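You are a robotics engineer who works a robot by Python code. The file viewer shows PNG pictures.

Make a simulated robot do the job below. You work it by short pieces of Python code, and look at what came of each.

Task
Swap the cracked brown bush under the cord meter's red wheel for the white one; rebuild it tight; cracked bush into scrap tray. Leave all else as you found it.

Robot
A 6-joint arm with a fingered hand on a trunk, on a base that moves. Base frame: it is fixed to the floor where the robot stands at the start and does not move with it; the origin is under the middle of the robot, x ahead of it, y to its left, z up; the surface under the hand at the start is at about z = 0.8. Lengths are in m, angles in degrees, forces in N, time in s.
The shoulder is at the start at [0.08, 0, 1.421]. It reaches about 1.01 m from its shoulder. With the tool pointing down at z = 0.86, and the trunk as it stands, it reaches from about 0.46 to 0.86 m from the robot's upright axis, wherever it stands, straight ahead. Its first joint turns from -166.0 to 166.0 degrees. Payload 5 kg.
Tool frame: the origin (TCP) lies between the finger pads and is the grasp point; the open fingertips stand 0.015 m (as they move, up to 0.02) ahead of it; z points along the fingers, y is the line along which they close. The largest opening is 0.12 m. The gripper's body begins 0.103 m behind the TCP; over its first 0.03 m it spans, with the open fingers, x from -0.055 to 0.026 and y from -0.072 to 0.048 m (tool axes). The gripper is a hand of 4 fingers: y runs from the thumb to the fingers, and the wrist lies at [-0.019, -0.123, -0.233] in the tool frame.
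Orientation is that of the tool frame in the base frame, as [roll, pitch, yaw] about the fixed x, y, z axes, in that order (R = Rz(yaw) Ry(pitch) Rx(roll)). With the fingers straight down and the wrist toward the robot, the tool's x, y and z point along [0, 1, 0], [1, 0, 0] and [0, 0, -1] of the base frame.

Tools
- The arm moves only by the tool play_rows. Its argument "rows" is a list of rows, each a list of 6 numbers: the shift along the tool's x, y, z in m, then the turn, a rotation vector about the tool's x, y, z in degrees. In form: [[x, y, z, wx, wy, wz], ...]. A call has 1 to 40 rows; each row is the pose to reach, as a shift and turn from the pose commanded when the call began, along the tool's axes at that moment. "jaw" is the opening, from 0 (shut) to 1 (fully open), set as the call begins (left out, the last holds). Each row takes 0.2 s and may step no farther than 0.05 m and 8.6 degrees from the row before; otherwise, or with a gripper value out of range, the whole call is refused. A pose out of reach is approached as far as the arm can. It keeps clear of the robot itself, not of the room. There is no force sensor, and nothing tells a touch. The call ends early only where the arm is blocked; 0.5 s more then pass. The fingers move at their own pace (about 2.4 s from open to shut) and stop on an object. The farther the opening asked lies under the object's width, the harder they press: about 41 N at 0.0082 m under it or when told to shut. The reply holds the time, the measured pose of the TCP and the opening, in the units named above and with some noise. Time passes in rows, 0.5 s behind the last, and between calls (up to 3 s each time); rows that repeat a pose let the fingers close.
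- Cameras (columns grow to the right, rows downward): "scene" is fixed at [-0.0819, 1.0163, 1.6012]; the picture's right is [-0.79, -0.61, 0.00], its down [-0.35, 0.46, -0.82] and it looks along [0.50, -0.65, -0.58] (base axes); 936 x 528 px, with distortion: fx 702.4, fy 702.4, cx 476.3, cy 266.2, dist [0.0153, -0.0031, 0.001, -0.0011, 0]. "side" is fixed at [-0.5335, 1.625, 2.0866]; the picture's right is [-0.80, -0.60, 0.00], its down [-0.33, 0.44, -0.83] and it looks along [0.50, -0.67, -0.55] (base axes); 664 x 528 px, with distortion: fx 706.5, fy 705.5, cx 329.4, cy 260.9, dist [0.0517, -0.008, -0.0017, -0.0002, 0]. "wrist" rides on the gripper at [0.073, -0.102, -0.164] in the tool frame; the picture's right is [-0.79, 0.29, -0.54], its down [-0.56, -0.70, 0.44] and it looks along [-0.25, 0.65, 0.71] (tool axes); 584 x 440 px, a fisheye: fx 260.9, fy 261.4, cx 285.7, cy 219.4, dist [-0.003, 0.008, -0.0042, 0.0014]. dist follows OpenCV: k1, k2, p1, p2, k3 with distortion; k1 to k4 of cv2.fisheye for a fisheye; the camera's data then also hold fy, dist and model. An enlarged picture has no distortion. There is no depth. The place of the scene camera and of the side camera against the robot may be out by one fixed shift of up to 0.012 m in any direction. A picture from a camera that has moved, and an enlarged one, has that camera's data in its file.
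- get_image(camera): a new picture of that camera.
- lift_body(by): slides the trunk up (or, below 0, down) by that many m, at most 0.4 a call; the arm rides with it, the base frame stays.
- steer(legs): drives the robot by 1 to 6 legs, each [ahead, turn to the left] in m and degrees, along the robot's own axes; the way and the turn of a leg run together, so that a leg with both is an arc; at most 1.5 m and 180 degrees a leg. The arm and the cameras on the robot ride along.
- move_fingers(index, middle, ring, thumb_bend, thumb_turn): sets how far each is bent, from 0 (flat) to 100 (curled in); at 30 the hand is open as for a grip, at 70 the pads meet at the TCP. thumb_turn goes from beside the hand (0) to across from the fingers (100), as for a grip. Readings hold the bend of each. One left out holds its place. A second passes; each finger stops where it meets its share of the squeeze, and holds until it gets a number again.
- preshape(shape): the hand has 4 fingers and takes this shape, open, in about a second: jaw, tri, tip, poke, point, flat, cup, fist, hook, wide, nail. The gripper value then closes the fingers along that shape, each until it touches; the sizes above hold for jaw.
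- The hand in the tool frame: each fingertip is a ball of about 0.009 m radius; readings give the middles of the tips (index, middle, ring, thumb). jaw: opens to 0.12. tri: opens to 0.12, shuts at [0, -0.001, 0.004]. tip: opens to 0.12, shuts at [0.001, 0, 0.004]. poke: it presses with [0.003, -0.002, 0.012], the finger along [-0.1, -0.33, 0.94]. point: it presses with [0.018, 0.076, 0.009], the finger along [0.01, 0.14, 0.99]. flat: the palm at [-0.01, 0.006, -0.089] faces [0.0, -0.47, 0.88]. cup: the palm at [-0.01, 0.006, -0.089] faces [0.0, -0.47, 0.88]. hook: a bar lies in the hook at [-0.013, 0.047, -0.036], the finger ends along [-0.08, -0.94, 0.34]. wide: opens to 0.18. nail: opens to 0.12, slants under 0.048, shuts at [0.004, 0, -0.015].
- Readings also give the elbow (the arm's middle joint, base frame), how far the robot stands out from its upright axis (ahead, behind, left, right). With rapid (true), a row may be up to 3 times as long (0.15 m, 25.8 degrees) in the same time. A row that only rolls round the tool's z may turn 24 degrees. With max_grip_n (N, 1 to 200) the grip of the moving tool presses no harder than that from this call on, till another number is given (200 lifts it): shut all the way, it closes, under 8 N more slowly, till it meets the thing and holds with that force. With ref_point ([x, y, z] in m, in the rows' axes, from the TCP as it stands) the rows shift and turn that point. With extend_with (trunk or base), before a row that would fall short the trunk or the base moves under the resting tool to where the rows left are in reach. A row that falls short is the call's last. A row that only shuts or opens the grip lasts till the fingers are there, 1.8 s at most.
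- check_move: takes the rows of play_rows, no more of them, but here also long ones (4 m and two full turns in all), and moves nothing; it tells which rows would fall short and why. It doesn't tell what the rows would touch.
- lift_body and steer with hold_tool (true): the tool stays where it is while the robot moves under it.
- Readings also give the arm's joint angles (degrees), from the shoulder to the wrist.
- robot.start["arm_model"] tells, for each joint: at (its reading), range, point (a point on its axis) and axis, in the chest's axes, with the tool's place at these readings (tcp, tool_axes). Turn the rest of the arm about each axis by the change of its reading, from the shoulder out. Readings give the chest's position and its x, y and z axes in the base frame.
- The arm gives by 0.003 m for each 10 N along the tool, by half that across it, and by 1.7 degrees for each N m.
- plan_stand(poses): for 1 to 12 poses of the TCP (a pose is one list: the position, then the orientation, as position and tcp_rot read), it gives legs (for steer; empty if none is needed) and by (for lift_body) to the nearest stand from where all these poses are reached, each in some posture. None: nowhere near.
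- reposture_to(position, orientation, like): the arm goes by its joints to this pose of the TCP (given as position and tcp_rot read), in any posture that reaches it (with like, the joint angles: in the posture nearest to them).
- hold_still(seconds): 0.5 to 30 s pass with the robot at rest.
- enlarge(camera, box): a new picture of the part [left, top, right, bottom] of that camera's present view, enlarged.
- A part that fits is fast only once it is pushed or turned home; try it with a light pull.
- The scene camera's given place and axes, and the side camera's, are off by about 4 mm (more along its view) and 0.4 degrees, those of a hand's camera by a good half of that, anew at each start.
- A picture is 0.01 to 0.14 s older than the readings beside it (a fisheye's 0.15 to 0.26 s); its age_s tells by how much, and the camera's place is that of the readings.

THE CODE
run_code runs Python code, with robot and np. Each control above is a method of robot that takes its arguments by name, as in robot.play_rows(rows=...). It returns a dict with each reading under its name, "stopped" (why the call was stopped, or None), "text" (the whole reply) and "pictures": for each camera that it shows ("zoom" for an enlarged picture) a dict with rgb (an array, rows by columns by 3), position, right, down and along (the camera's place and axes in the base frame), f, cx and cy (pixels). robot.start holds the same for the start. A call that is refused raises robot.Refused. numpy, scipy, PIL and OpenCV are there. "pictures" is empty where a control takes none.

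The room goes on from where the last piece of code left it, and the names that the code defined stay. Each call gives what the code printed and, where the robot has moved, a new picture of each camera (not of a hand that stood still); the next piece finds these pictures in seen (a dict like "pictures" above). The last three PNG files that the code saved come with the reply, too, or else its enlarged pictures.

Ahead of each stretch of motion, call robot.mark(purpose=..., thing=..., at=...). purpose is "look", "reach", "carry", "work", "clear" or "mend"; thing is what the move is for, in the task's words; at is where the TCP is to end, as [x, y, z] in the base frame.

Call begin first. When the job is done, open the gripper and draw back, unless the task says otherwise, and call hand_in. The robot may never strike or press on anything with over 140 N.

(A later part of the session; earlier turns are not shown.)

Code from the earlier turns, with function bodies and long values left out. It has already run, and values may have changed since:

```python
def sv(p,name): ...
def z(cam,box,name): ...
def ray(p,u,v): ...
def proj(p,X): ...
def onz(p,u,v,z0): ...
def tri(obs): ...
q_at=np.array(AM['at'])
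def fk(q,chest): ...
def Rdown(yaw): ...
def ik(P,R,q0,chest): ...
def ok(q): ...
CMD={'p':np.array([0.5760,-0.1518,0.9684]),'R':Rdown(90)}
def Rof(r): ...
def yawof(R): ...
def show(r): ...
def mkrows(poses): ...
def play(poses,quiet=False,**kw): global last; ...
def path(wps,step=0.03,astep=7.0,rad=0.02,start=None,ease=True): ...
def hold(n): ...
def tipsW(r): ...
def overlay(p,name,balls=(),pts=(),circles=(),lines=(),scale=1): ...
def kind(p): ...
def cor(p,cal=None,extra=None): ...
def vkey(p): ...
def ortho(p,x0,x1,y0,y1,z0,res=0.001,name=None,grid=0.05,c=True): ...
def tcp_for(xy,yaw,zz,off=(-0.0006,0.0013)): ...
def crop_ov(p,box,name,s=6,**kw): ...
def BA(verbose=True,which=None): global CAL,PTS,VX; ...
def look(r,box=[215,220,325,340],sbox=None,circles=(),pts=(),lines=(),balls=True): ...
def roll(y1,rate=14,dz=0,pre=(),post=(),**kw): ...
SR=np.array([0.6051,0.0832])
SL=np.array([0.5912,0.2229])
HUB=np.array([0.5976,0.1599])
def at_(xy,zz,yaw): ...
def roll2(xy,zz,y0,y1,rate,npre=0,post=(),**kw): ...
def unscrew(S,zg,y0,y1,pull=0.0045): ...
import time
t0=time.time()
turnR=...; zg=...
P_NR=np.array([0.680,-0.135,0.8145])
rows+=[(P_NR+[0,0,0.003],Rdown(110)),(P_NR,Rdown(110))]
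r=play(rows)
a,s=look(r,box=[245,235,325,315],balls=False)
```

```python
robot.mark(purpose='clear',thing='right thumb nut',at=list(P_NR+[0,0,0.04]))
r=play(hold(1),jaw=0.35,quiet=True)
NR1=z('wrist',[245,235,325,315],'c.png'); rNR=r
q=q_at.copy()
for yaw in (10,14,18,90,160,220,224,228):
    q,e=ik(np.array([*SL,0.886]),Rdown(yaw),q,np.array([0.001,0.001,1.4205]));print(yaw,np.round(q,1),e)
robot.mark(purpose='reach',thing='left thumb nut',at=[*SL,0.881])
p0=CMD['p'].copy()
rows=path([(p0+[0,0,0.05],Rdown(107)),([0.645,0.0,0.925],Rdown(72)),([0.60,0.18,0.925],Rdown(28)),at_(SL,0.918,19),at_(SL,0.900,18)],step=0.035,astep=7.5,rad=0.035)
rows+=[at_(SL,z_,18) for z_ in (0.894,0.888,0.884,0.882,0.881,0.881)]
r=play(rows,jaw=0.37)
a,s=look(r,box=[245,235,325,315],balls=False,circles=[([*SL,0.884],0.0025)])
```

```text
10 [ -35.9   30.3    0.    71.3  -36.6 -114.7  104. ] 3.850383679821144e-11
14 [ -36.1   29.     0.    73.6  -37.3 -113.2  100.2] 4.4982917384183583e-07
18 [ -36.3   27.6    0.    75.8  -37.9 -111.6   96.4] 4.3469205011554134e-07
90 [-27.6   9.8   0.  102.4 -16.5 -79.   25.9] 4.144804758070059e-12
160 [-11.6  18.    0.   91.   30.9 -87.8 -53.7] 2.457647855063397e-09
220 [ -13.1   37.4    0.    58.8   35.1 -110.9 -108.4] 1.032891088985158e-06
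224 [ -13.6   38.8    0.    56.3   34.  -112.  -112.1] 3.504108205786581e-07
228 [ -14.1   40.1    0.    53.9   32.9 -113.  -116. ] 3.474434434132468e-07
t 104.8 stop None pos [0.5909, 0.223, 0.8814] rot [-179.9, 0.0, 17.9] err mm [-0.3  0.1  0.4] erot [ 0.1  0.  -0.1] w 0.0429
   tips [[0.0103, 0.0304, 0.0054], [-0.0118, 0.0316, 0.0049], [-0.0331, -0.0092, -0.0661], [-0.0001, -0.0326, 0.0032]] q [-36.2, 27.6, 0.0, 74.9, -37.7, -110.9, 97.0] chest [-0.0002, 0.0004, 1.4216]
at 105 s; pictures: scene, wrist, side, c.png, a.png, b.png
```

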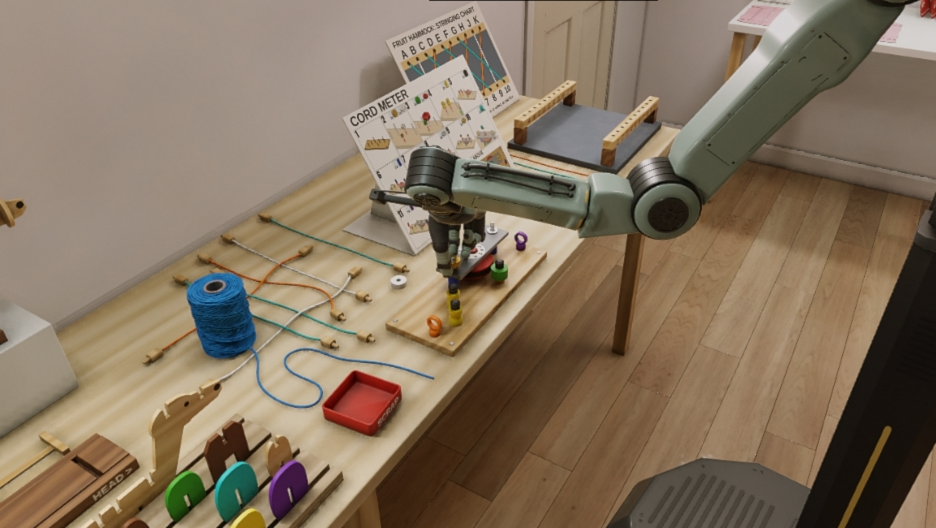

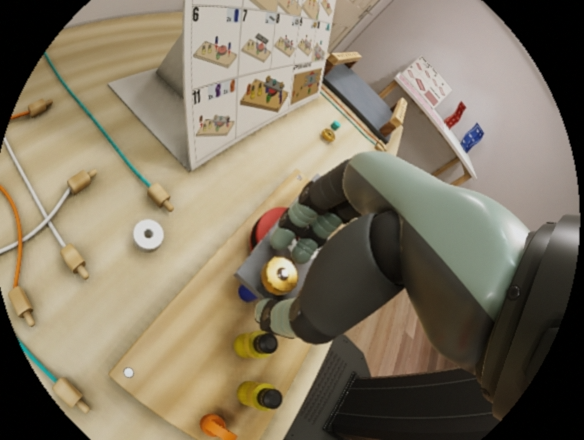

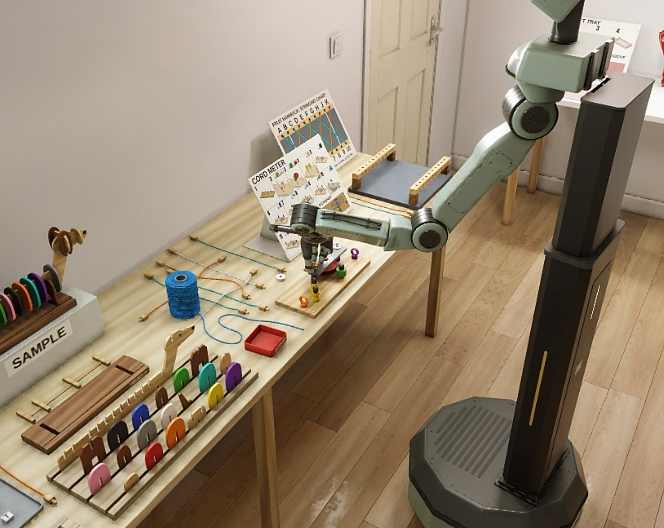

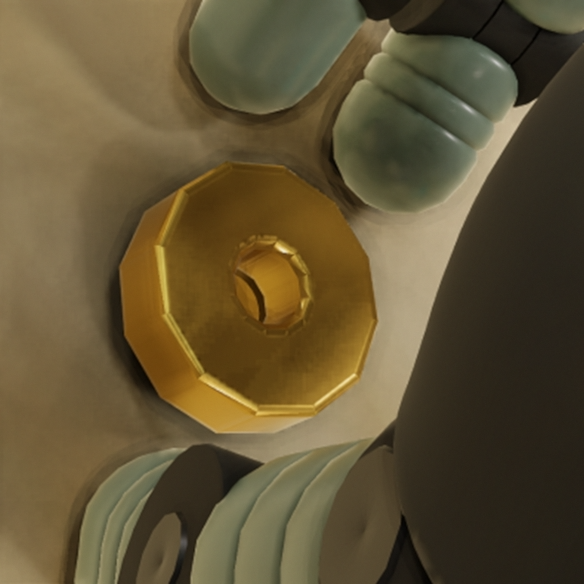

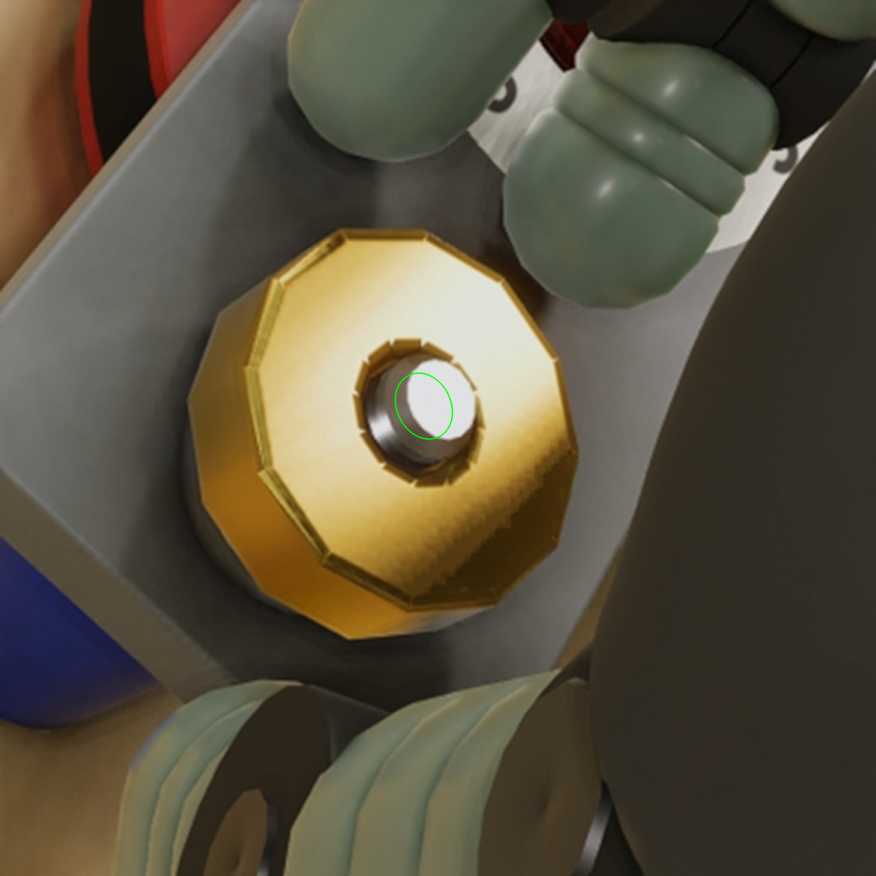

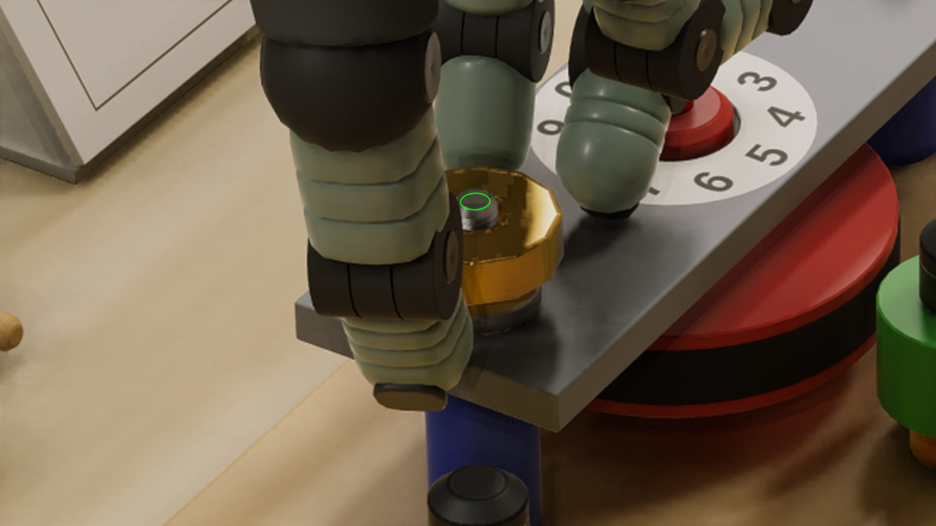

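```python
LT0=a; rLT0=r
robot.mark(purpose='work',thing='left thumb nut: unscrew',at=[*SL,0.886])
zg=0.881;turnL=0
for k in range(3):
    r=unscrew(SL,zg,18,224,pull=0); turnL+=206; zg+=0.0007
    if r['stopped']: break
a,s=look(r,box=[245,235,325,315],balls=False)
```

```text
t 109.8 stop None pos [0.5926, 0.2238, 0.881] rot [179.8, 0.2, -135.7] err mm [1.4 0.9 0. ] erot [ 0.3 -0.   0.3] w 0.0199
   tips [[0.0101, 0.0187, 0.005], [-0.0118, 0.017, 0.0039], [-0.0334, -0.0041, -0.0781], [0.0006, -0.0225, 0.004]] q [-13.6, 39.0, 0.0, 55.2, 33.9, -111.3, -113.0] chest [0.0002, 0.0004, 1.4216]
t 119.4 stop None pos [0.5908, 0.2214, 0.8815] rot [179.9, 0.3, -135.7] err mm [-0.4 -1.5 -0.2] erot [ 0.3 -0.1  0.3] w 0.0208
   tips [[0.0118, 0.0166, 0.0055], [-0.0108, 0.0195, 0.0038], [-0.0328, -0.0054, -0.0753], [0.0003, -0.0231, 0.004]] q [-13.6, 38.9, 0.0, 55.4, 33.9, -111.4, -113.0] chest [-0.0002, -0.0, 1.4216]
t 128.9 stop None pos [0.5921, 0.2229, 0.8825] rot [179.5, 0.0, -135.7] err mm [0.9 0.  0.1] erot [0.4 0.3 0.3] w 0.0216
   tips [[0.012, 0.0166, 0.0052], [-0.0117, 0.017, 0.0036], [-0.0328, -0.0053, -0.0775], [0.0015, -0.0225, 0.0025]] q [-13.5, 39.4, 0.0, 54.4, 34.2, -111.3, -113.1] chest [-0.0, 0.0001, 1.4216]
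at 129 s; pictures: scene, wrist, side, a.png, b.png
```

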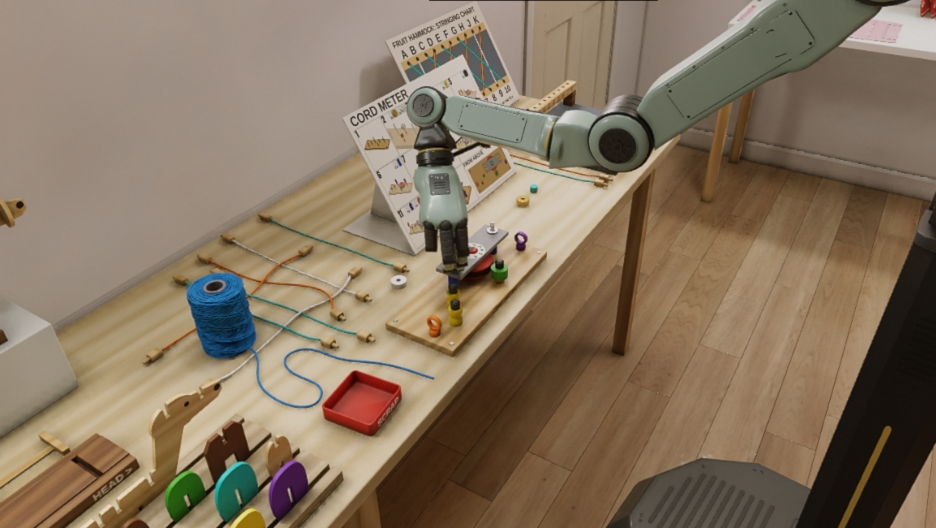

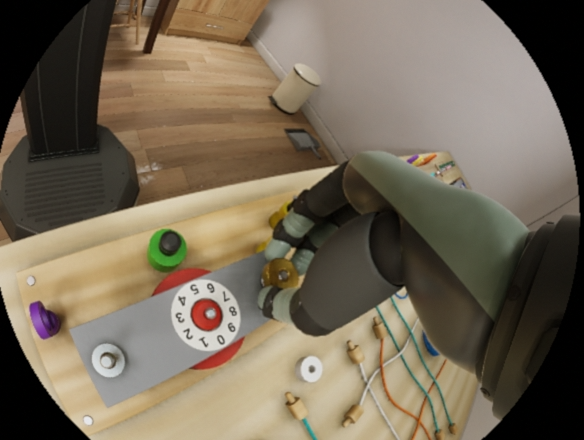

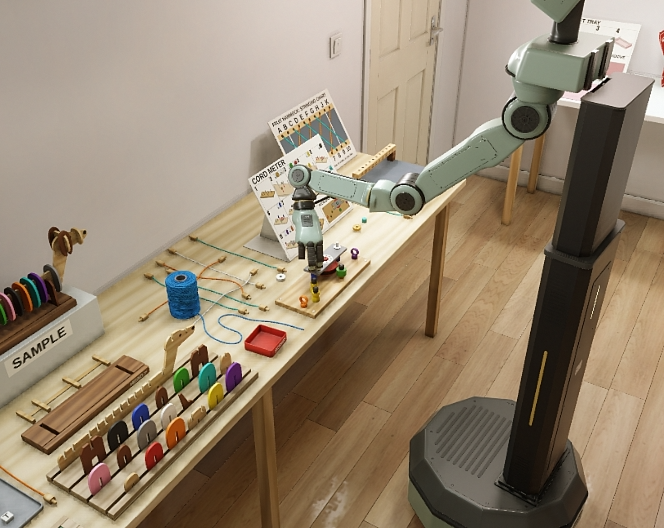

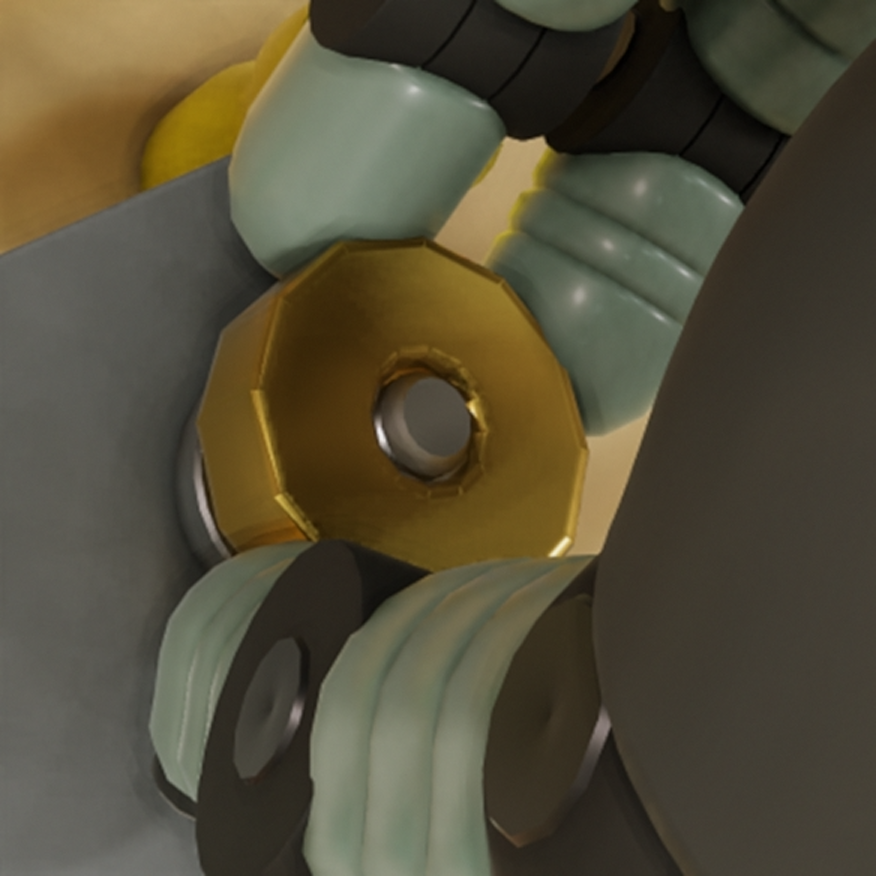

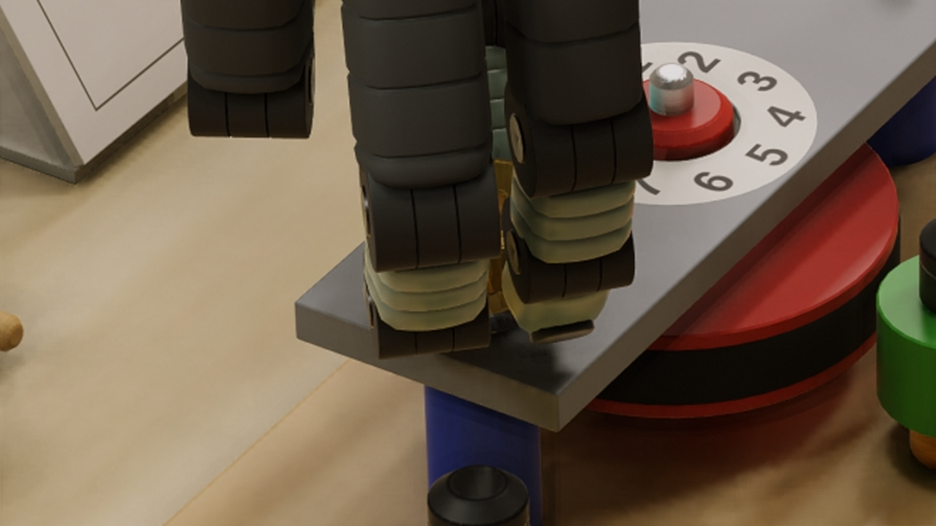

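```python
zg+=0.0005
for k in range(5):
    r=unscrew(SL,zg,18,224,pull=0.005 if k==4 else 0); turnL+=206; zg+=0.0007
    if r['stopped']: break
print(turnL)
a,s=look(r,box=[245,235,325,315],balls=False)
```

```text
t 137.6 stop None pos [0.5917, 0.2214, 0.8849] rot [-179.8, 0.2, -135.9] err mm [ 0.5 -1.5  1.3] erot [-0.  -0.3  0.1] w 0.0228
   tips [[0.0109, 0.0186, 0.0034], [-0.0105, 0.0178, 0.0041], [-0.0332, -0.0052, -0.0776], [0.0018, -0.0208, 0.0034]] q [-13.6, 38.9, 0.0, 55.8, 33.8, -111.6, -112.6] chest [-0.0, 0.0001, 1.4216]
t 147.4 stop None pos [0.5914, 0.2223, 0.8848] rot [179.8, 0.4, -136.0] err mm [ 0.2 -0.6  0.5] erot [ 0.4 -0.1  0. ] w 0.0227
   tips [[0.0112, 0.0183, 0.0054], [-0.0109, 0.0189, 0.0043], [-0.0332, -0.0046, -0.0772], [0.0011, -0.0214, 0.0029]] q [-13.4, 39.0, 0.0, 55.7, 34.3, -111.5, -112.6] chest [-0.0003, -0.0001, 1.4216]
t 156.9 stop None pos [0.5926, 0.2211, 0.8852] rot [-179.9, 0.3, -136.1] err mm [ 1.4 -1.8  0.2] erot [ 0.1 -0.3 -0.1] w 0.0226
   tips [[0.0106, 0.0175, 0.0043], [-0.0113, 0.0192, 0.0041], [-0.0329, -0.0047, -0.0783], [0.0011, -0.0207, 0.003]] q [-13.5, 38.9, 0.0, 56.0, 34.0, -111.5, -112.4] chest [-0.0006, -0.0005, 1.4212]
t 166.7 stop None pos [0.5916, 0.2225, 0.8863] rot [179.8, 0.2, -135.6] err mm [ 0.4 -0.4  0.6] erot [ 0.3 -0.   0.4] w 0.0212
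   tips [[0.0103, 0.0188, 0.0041], [-0.0123, 0.0171, 0.004], [-0.0329, -0.0051, -0.0774], [0.0, -0.0216, 0.0029]] q [-13.5, 39.0, 0.0, 55.8, 34.1, -112.0, -112.7] chest [0.0012, -0.0003, 1.4199]
t 176.8 stop None pos [0.5933, 0.2216, 0.891] rot [179.9, -0.3, -135.8] err mm [ 2.1 -1.3 -0.4] erot [-0.1  0.3  0.2] w 0.0206
   tips [[0.0112, 0.0177, 0.0042], [-0.0117, 0.0184, 0.0051], [-0.0331, -0.0043, -0.0778], [0.0014, -0.0228, 0.0042]] q [-13.6, 39.2, 0.0, 56.3, 34.2, -112.7, -111.8] chest [0.001, 0.0, 1.4199]
1648
at 177 s; pictures: scene, wrist, side, a.png, b.png
```

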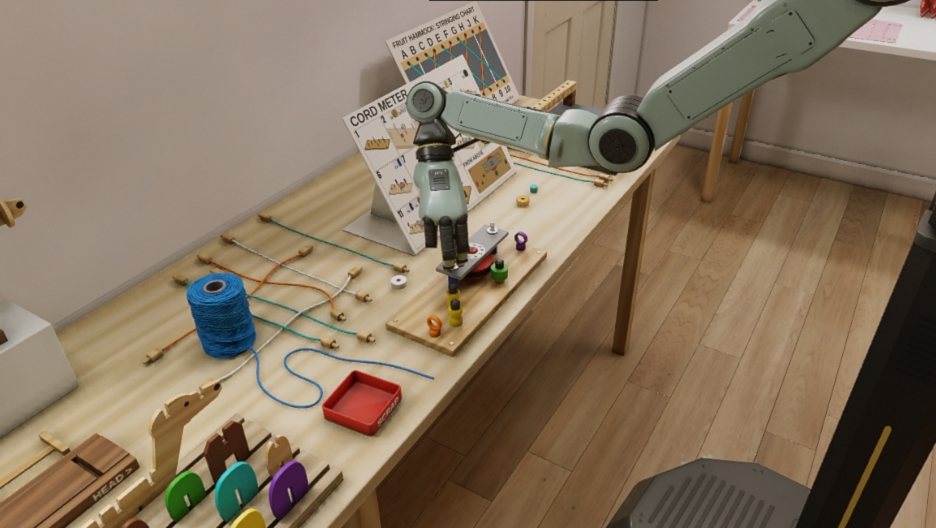

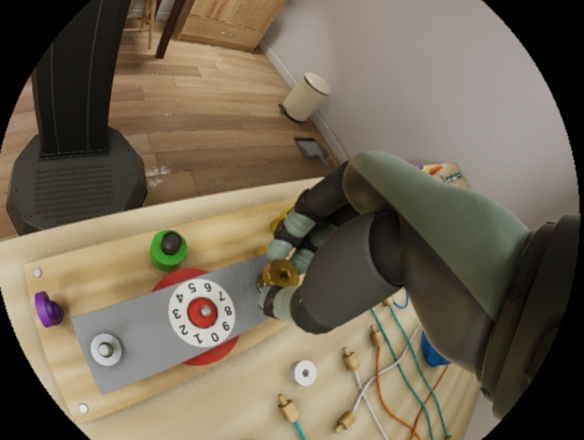

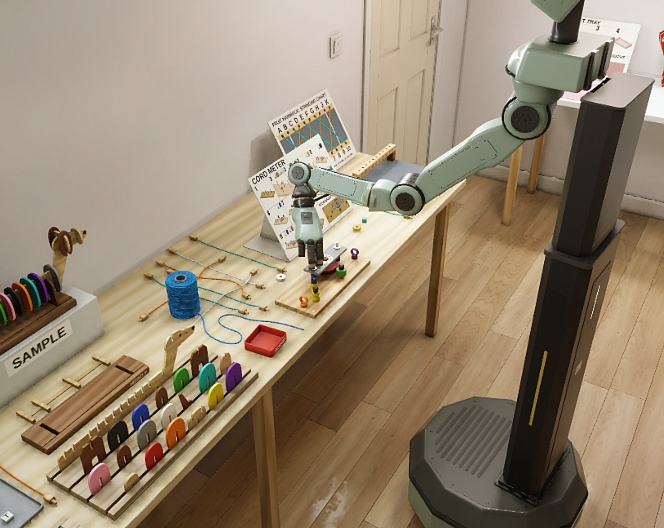

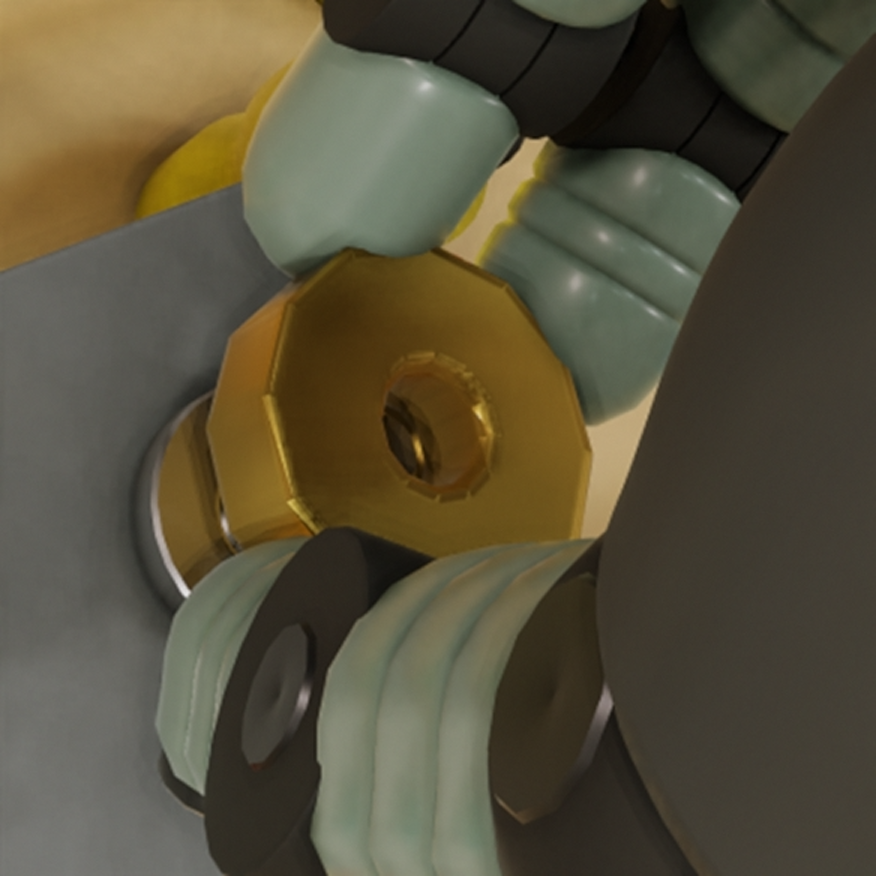

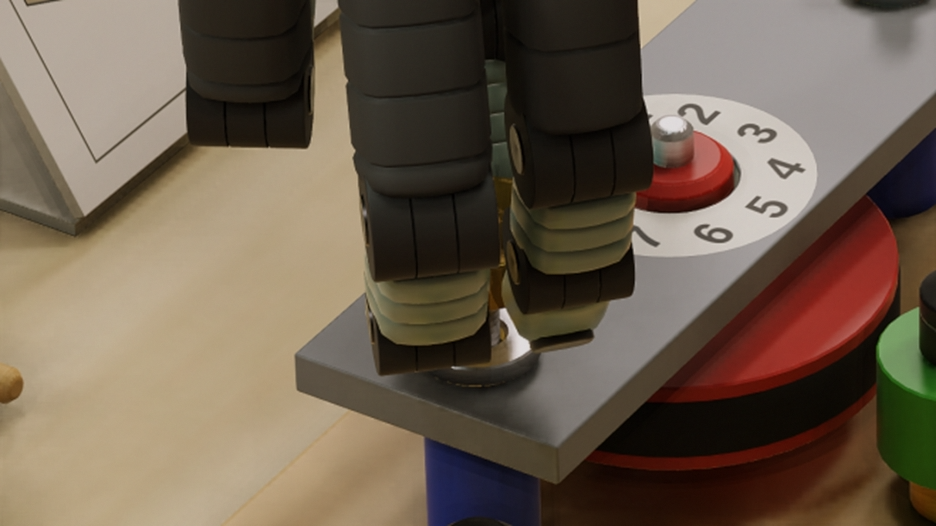

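```python
P_NL=np.array([0.680,-0.075,0.8145])
robot.mark(purpose='carry',thing='left thumb nut to a free spot on the table',at=list(P_NL))
rows=[at_(SL,z_,224) for z_ in (0.895,0.900,0.907)]
rows+=path([at_(SL+[0.003,-0.012],0.922,219),([0.65,0.04,0.922],Rdown(155)),(P_NL+[0,0,0.045],Rdown(113)),(P_NL+[0,0,0.008],Rdown(110))],step=0.03,astep=7.8,rad=0.035,start=rows[-1])
rows+=[(P_NL+[0,0,0.003],Rdown(110)),(P_NL,Rdown(110))]
r=play(rows)
a,s=look(r,box=[245,235,325,315],balls=False)
```

```text
t 181.9 stop None pos [0.6797, -0.0767, 0.8152] rot [-179.8, -0.1, 109.8] err mm [-0.3 -1.7  0.7] erot [ 0.   0.2 -0.2] w 0.0207
   tips [[0.0113, 0.0173, 0.0037], [-0.0113, 0.0188, 0.0051], [-0.0333, -0.0063, -0.0755], [0.0014, -0.0228, 0.0042]] q [15.5, 18.8, 0.0, 77.9, 22.2, -67.0, -38.6] chest [0.0008, 0.0, 1.4199]
at 182 s; pictures: scene, wrist, side, a.png, b.png
```

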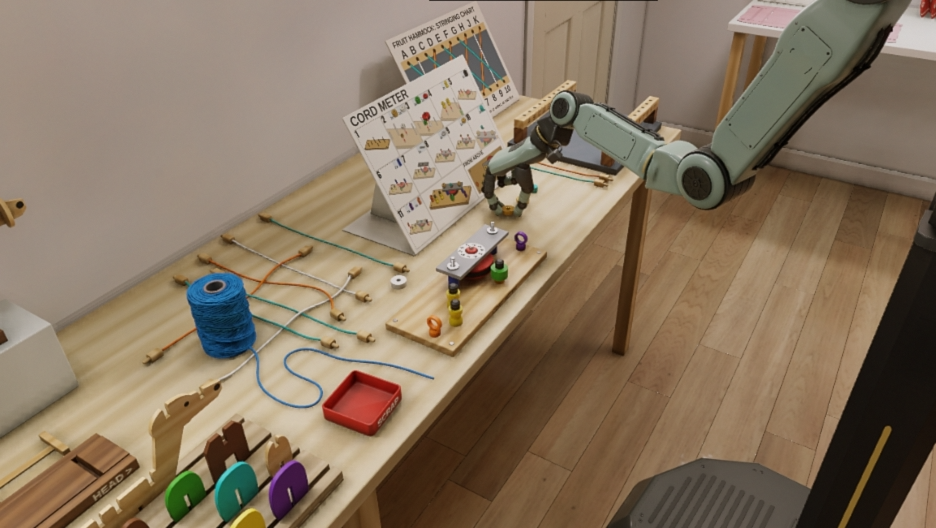

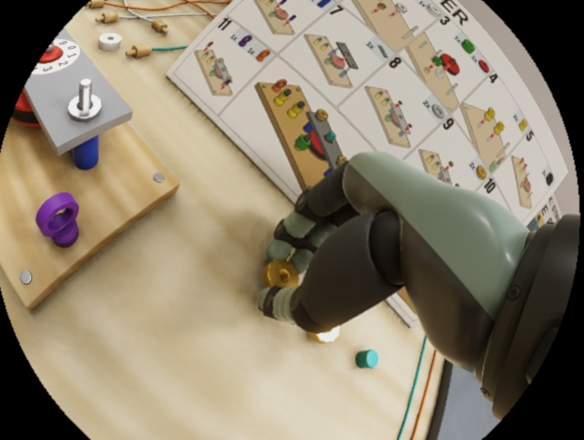

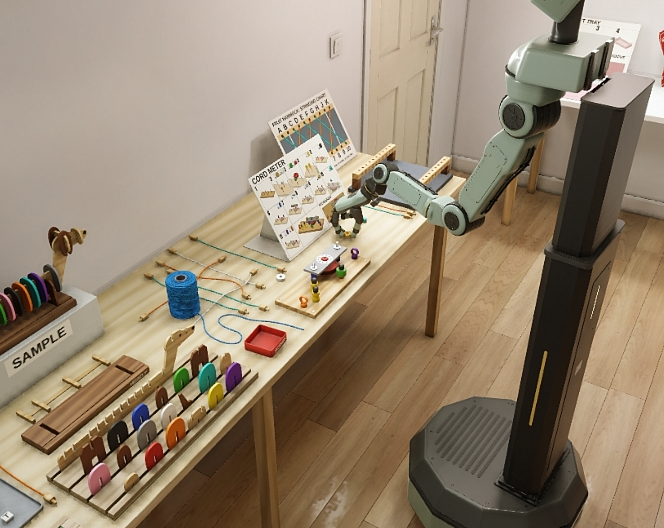

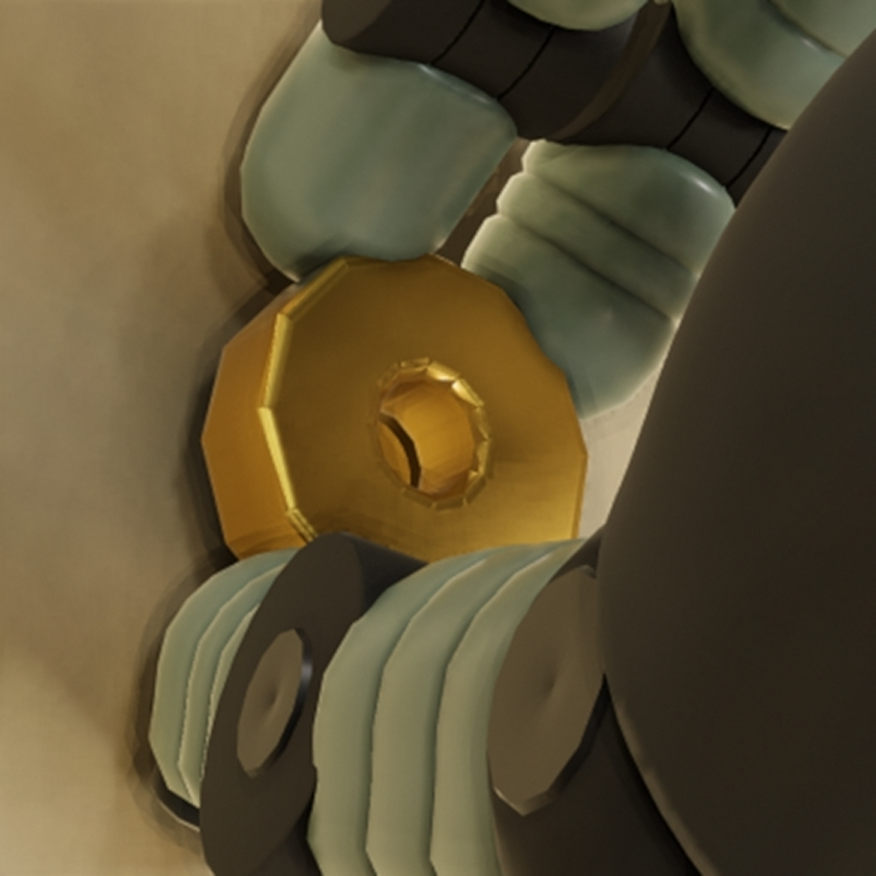

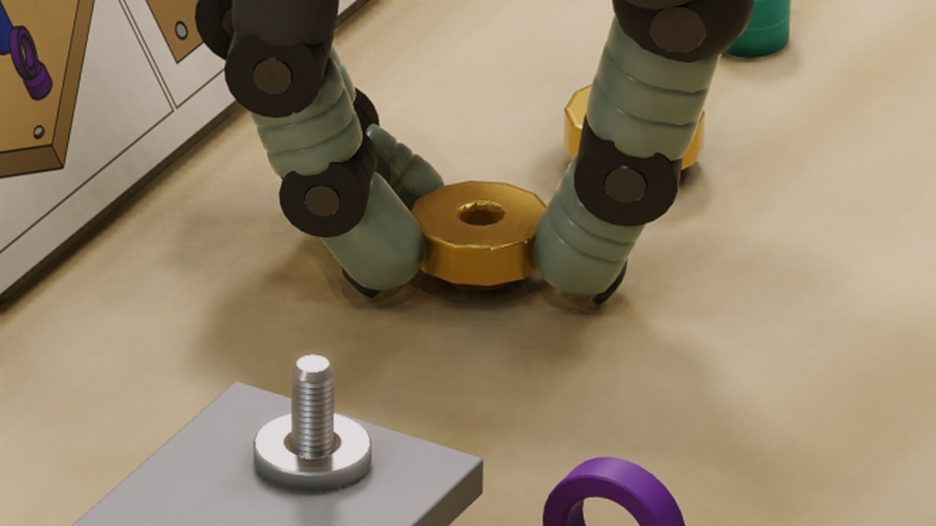

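```python
robot.mark(purpose='clear',thing='left thumb nut',at=list(P_NL+[0,0,0.04]))
r=play(hold(1),jaw=0.35)
NL1=z('wrist',[245,235,325,315],'c.png'); rNL=r
B1=z('scene',[432,220,515,295],'a.png')
cs=[([*HUB,0.8515],0.040),([*HUB,0.8325],0.040),([*HUB,0.8665],0.011),([*PTS['cap'][:2],0.851],0.0155)]
br=[PTS[k] for k in ('brFR','brBR','brBL','brFL','brFR')]
overlay(cor(B1),'a.png',circles=cs,lines=[br,[b-[0,0,0.008] for b in br]],scale=1.5)
print(np.mean(br[:4],0),[np.linalg.norm(br[i+1]-br[i]) for i in range(4)],np.degrees(np.arctan2(*(SL-SR)[::-1])))
B2=z('wrist',[5,20,145,180],'b.png')
overlay(cor(B2),'b.png',circles=cs,lines=[br],scale=1.5)
```

```text
t 183.7 stop None pos [0.6793, -0.0769, 0.815] rot [-179.8, -0.2, 109.8] err mm [-0.7 -1.9  0.5] erot [ 0.1  0.3 -0.2] w 0.042
   tips [[0.0117, 0.0301, 0.006], [-0.0121, 0.0303, 0.0044], [-0.0325, -0.0089, -0.0656], [0.0002, -0.032, 0.0039]] q [15.5, 18.8, 0.0, 77.8, 22.2, -66.9, -38.6] chest [0.0005, -0.0001, 1.4199]
[0.5983 0.1528 0.8631] [np.float64(0.05325944206942386), np.float64(0.17427642043130898), np.float64(0.05342763743833468), np.float64(0.17449320737358934)] 95.6821665712169
at 184 s; pictures: scene, wrist, side, c.png, a.png, b.png
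```

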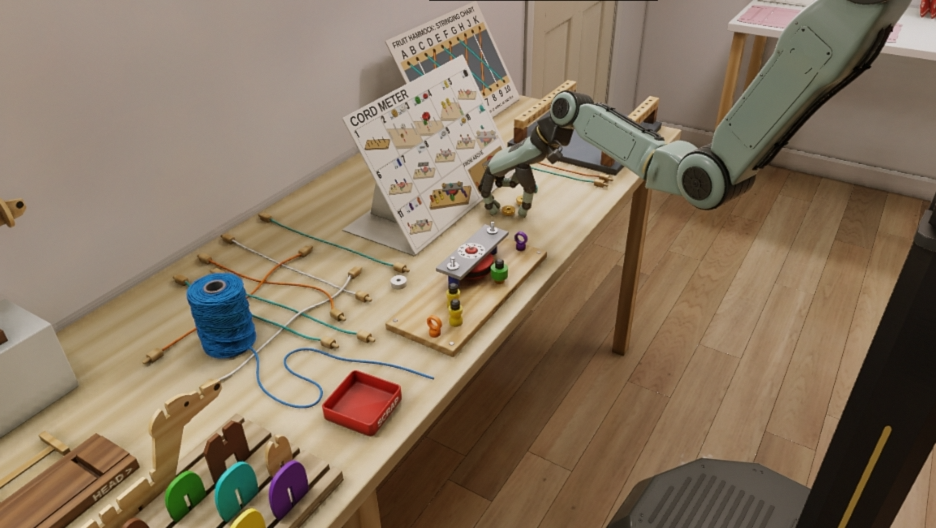

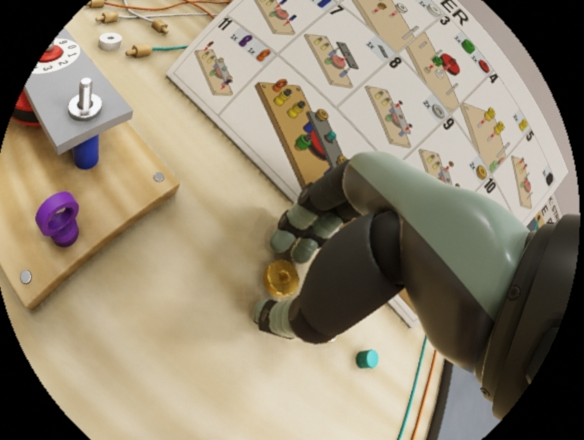

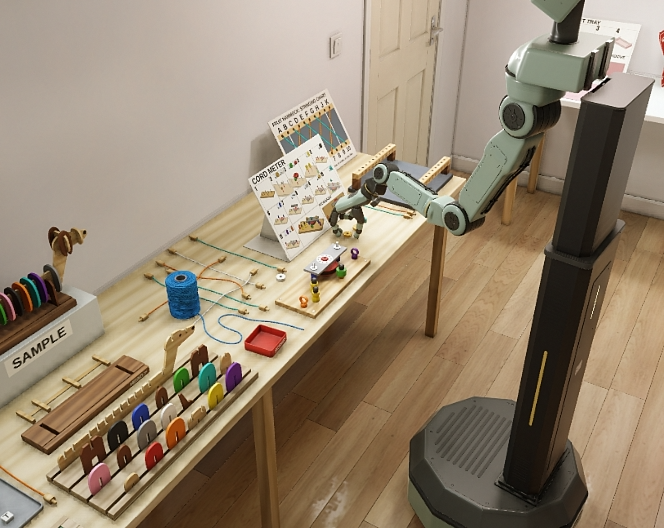

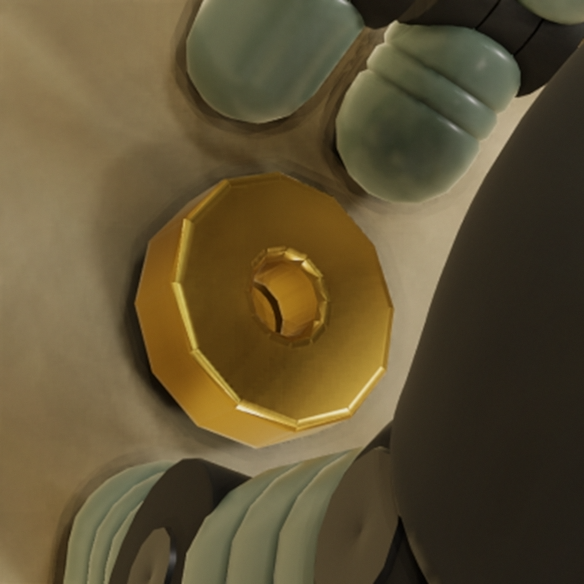

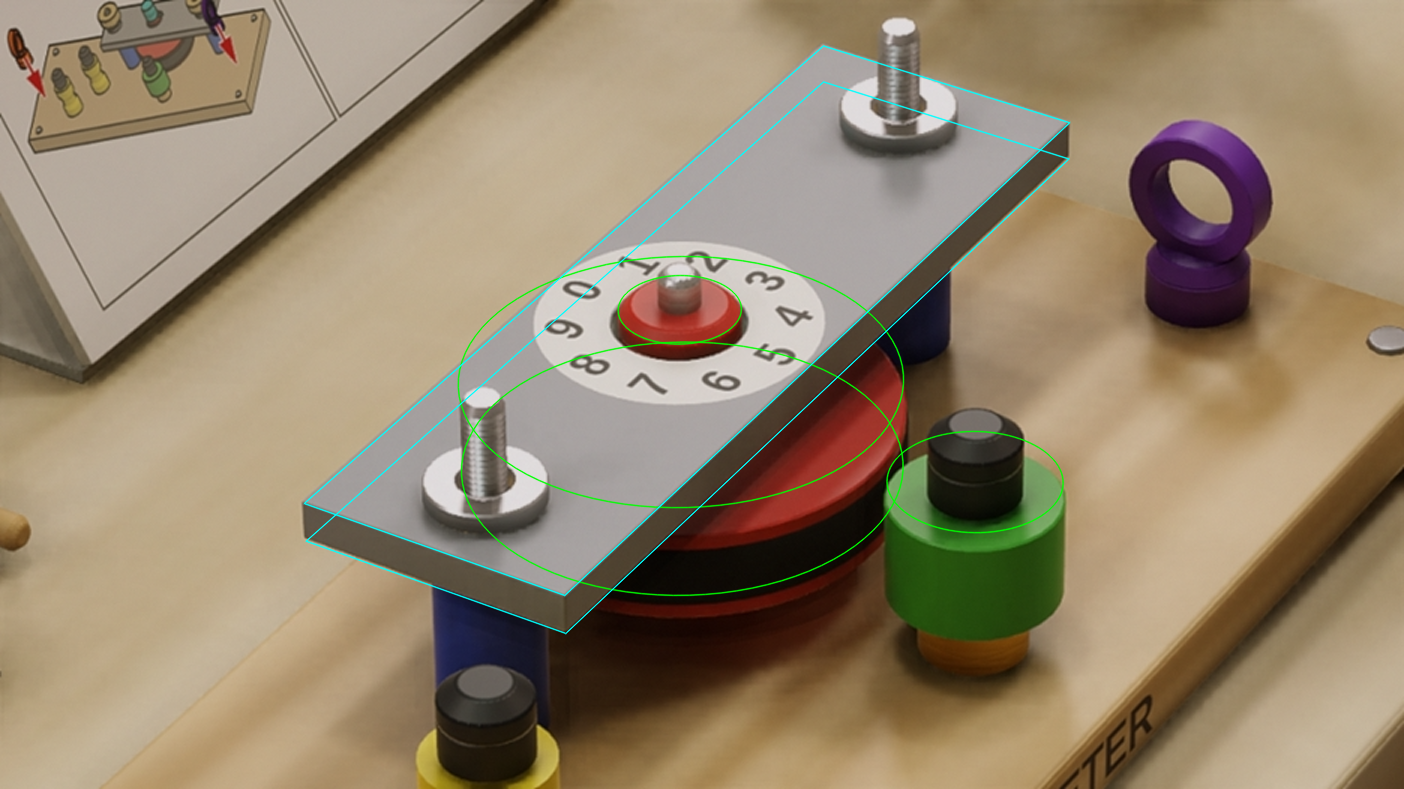

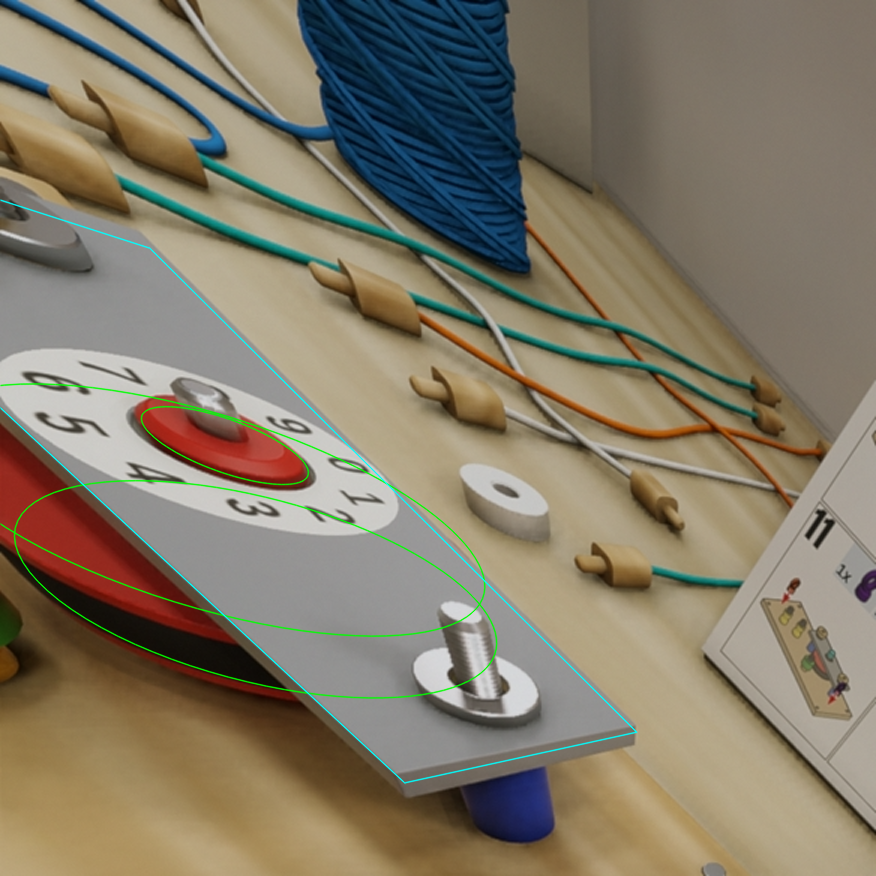

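```python
NRT=onz(cor(NR1),268,288,0.813);NLT=onz(cor(NL1),284,299,0.813);print(NRT,NLT)
YB=95.7;RB=Rdown(YB);uB=RB[:,0];vB=RB[:,1]
GB=np.array([*HUB,0.8637])-0.0165*uB+0.0003*vB
robot.mark(purpose='reach',thing='grey bridge',at=list(GB))
p0=CMD['p'].copy();g1=GB+0.001*vB
rows=path([(p0+[0,0,0.05],Rdown(109)),([0.645,0.02,0.925],Rdown(102)),(g1+[0,0,0.058],RB),(g1+[0,0,0.028],RB)],step=0.033,rad=0.035)
rows+=[(g1+[0,0,d],RB) for d in (0.02,0.012,0.006,0.002,0,0)]
r=play(rows,jaw=0.535)
a,s=look(r,box=[190,200,350,360],sbox=[440,222,520,290],balls=True)
```

```text
[ 0.6796 -0.1341  0.813 ] [ 0.6804 -0.0789  0.813 ]
t 187.6 stop None pos [0.6004, 0.1433, 0.8644] rot [-180.0, 0.0, 95.8] err mm [-0.1 -0.3  0.7] erot [-0.   0.   0.1] w 0.062
   tips [[0.0102, 0.0411, 0.0048], [-0.0121, 0.0409, 0.0034], [-0.0325, -0.0089, -0.0656], [-0.0002, -0.0417, 0.0026]] q [-15.5, 6.2, 0.0, 103.3, -5.9, -73.0, 9.4] chest [0.0008, 0.0, 1.4199]
at 188 s; pictures: scene, wrist, side, a.png, b.png
```

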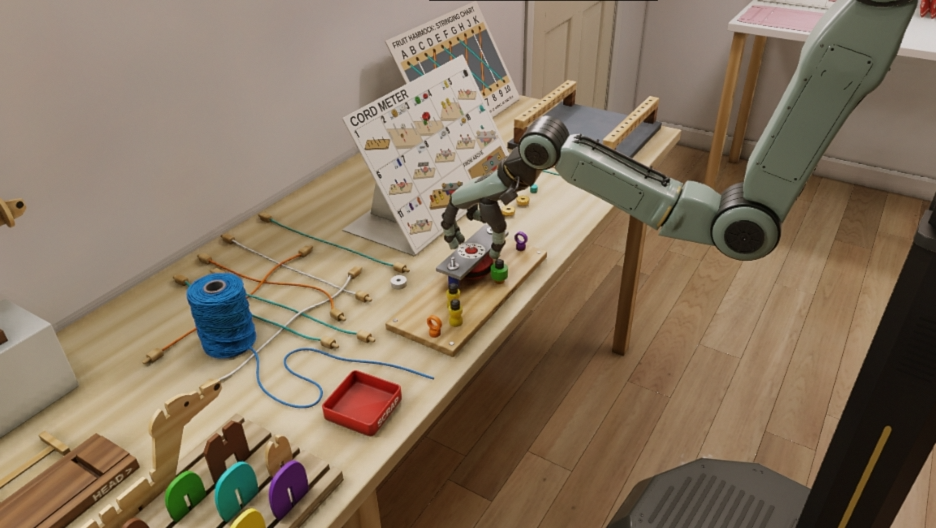

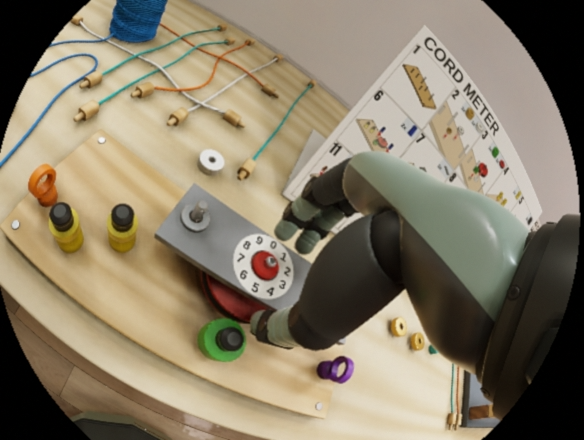

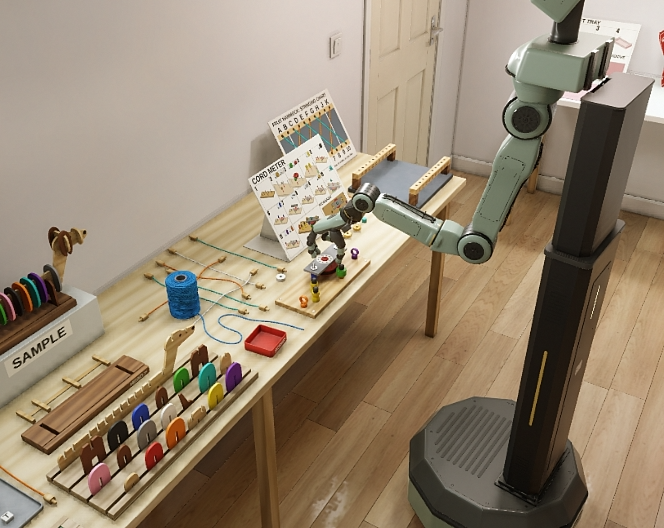

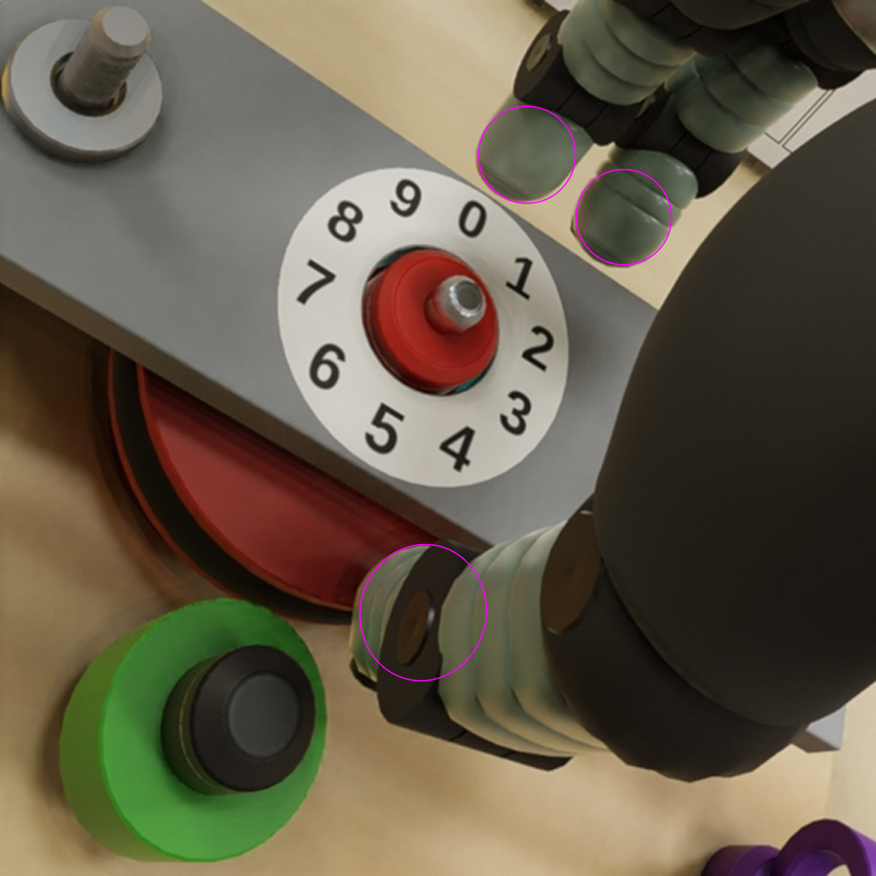

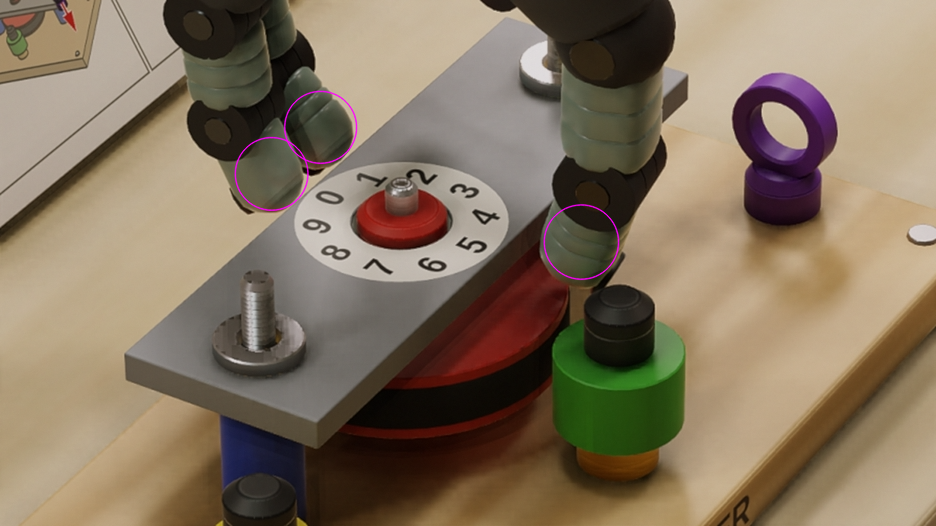

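```python
GB2=GB-[0,0,0.0007]
robot.mark(purpose='reach',thing='grey bridge',at=list(GB2))
r=play([(GB2,RB)]*4,jaw=0.388)
rB0=r
BOXB=[145,170,315,340]
a,s=look(r,box=BOXB,sbox=[432,215,515,290],balls=False)
BG0,BS0=a,s
```

```text
t 188.8 stop None pos [0.6002, 0.1438, 0.8634] rot [-180.0, 0.0, 95.9] err mm [0.7 0.3 0.4] erot [-0.   0.   0.2] w 0.0463
   tips [[0.0109, 0.033, 0.0042], [-0.0121, 0.0328, 0.0041], [-0.0334, -0.0086, -0.0707], [-0.0002, -0.0324, 0.0033]] q [-15.5, 6.1, 0.0, 103.2, -6.0, -72.8, 9.4] chest [0.0006, 0.0001, 1.4199]
at 189 s; pictures: scene, wrist, side, a.png, b.png
```

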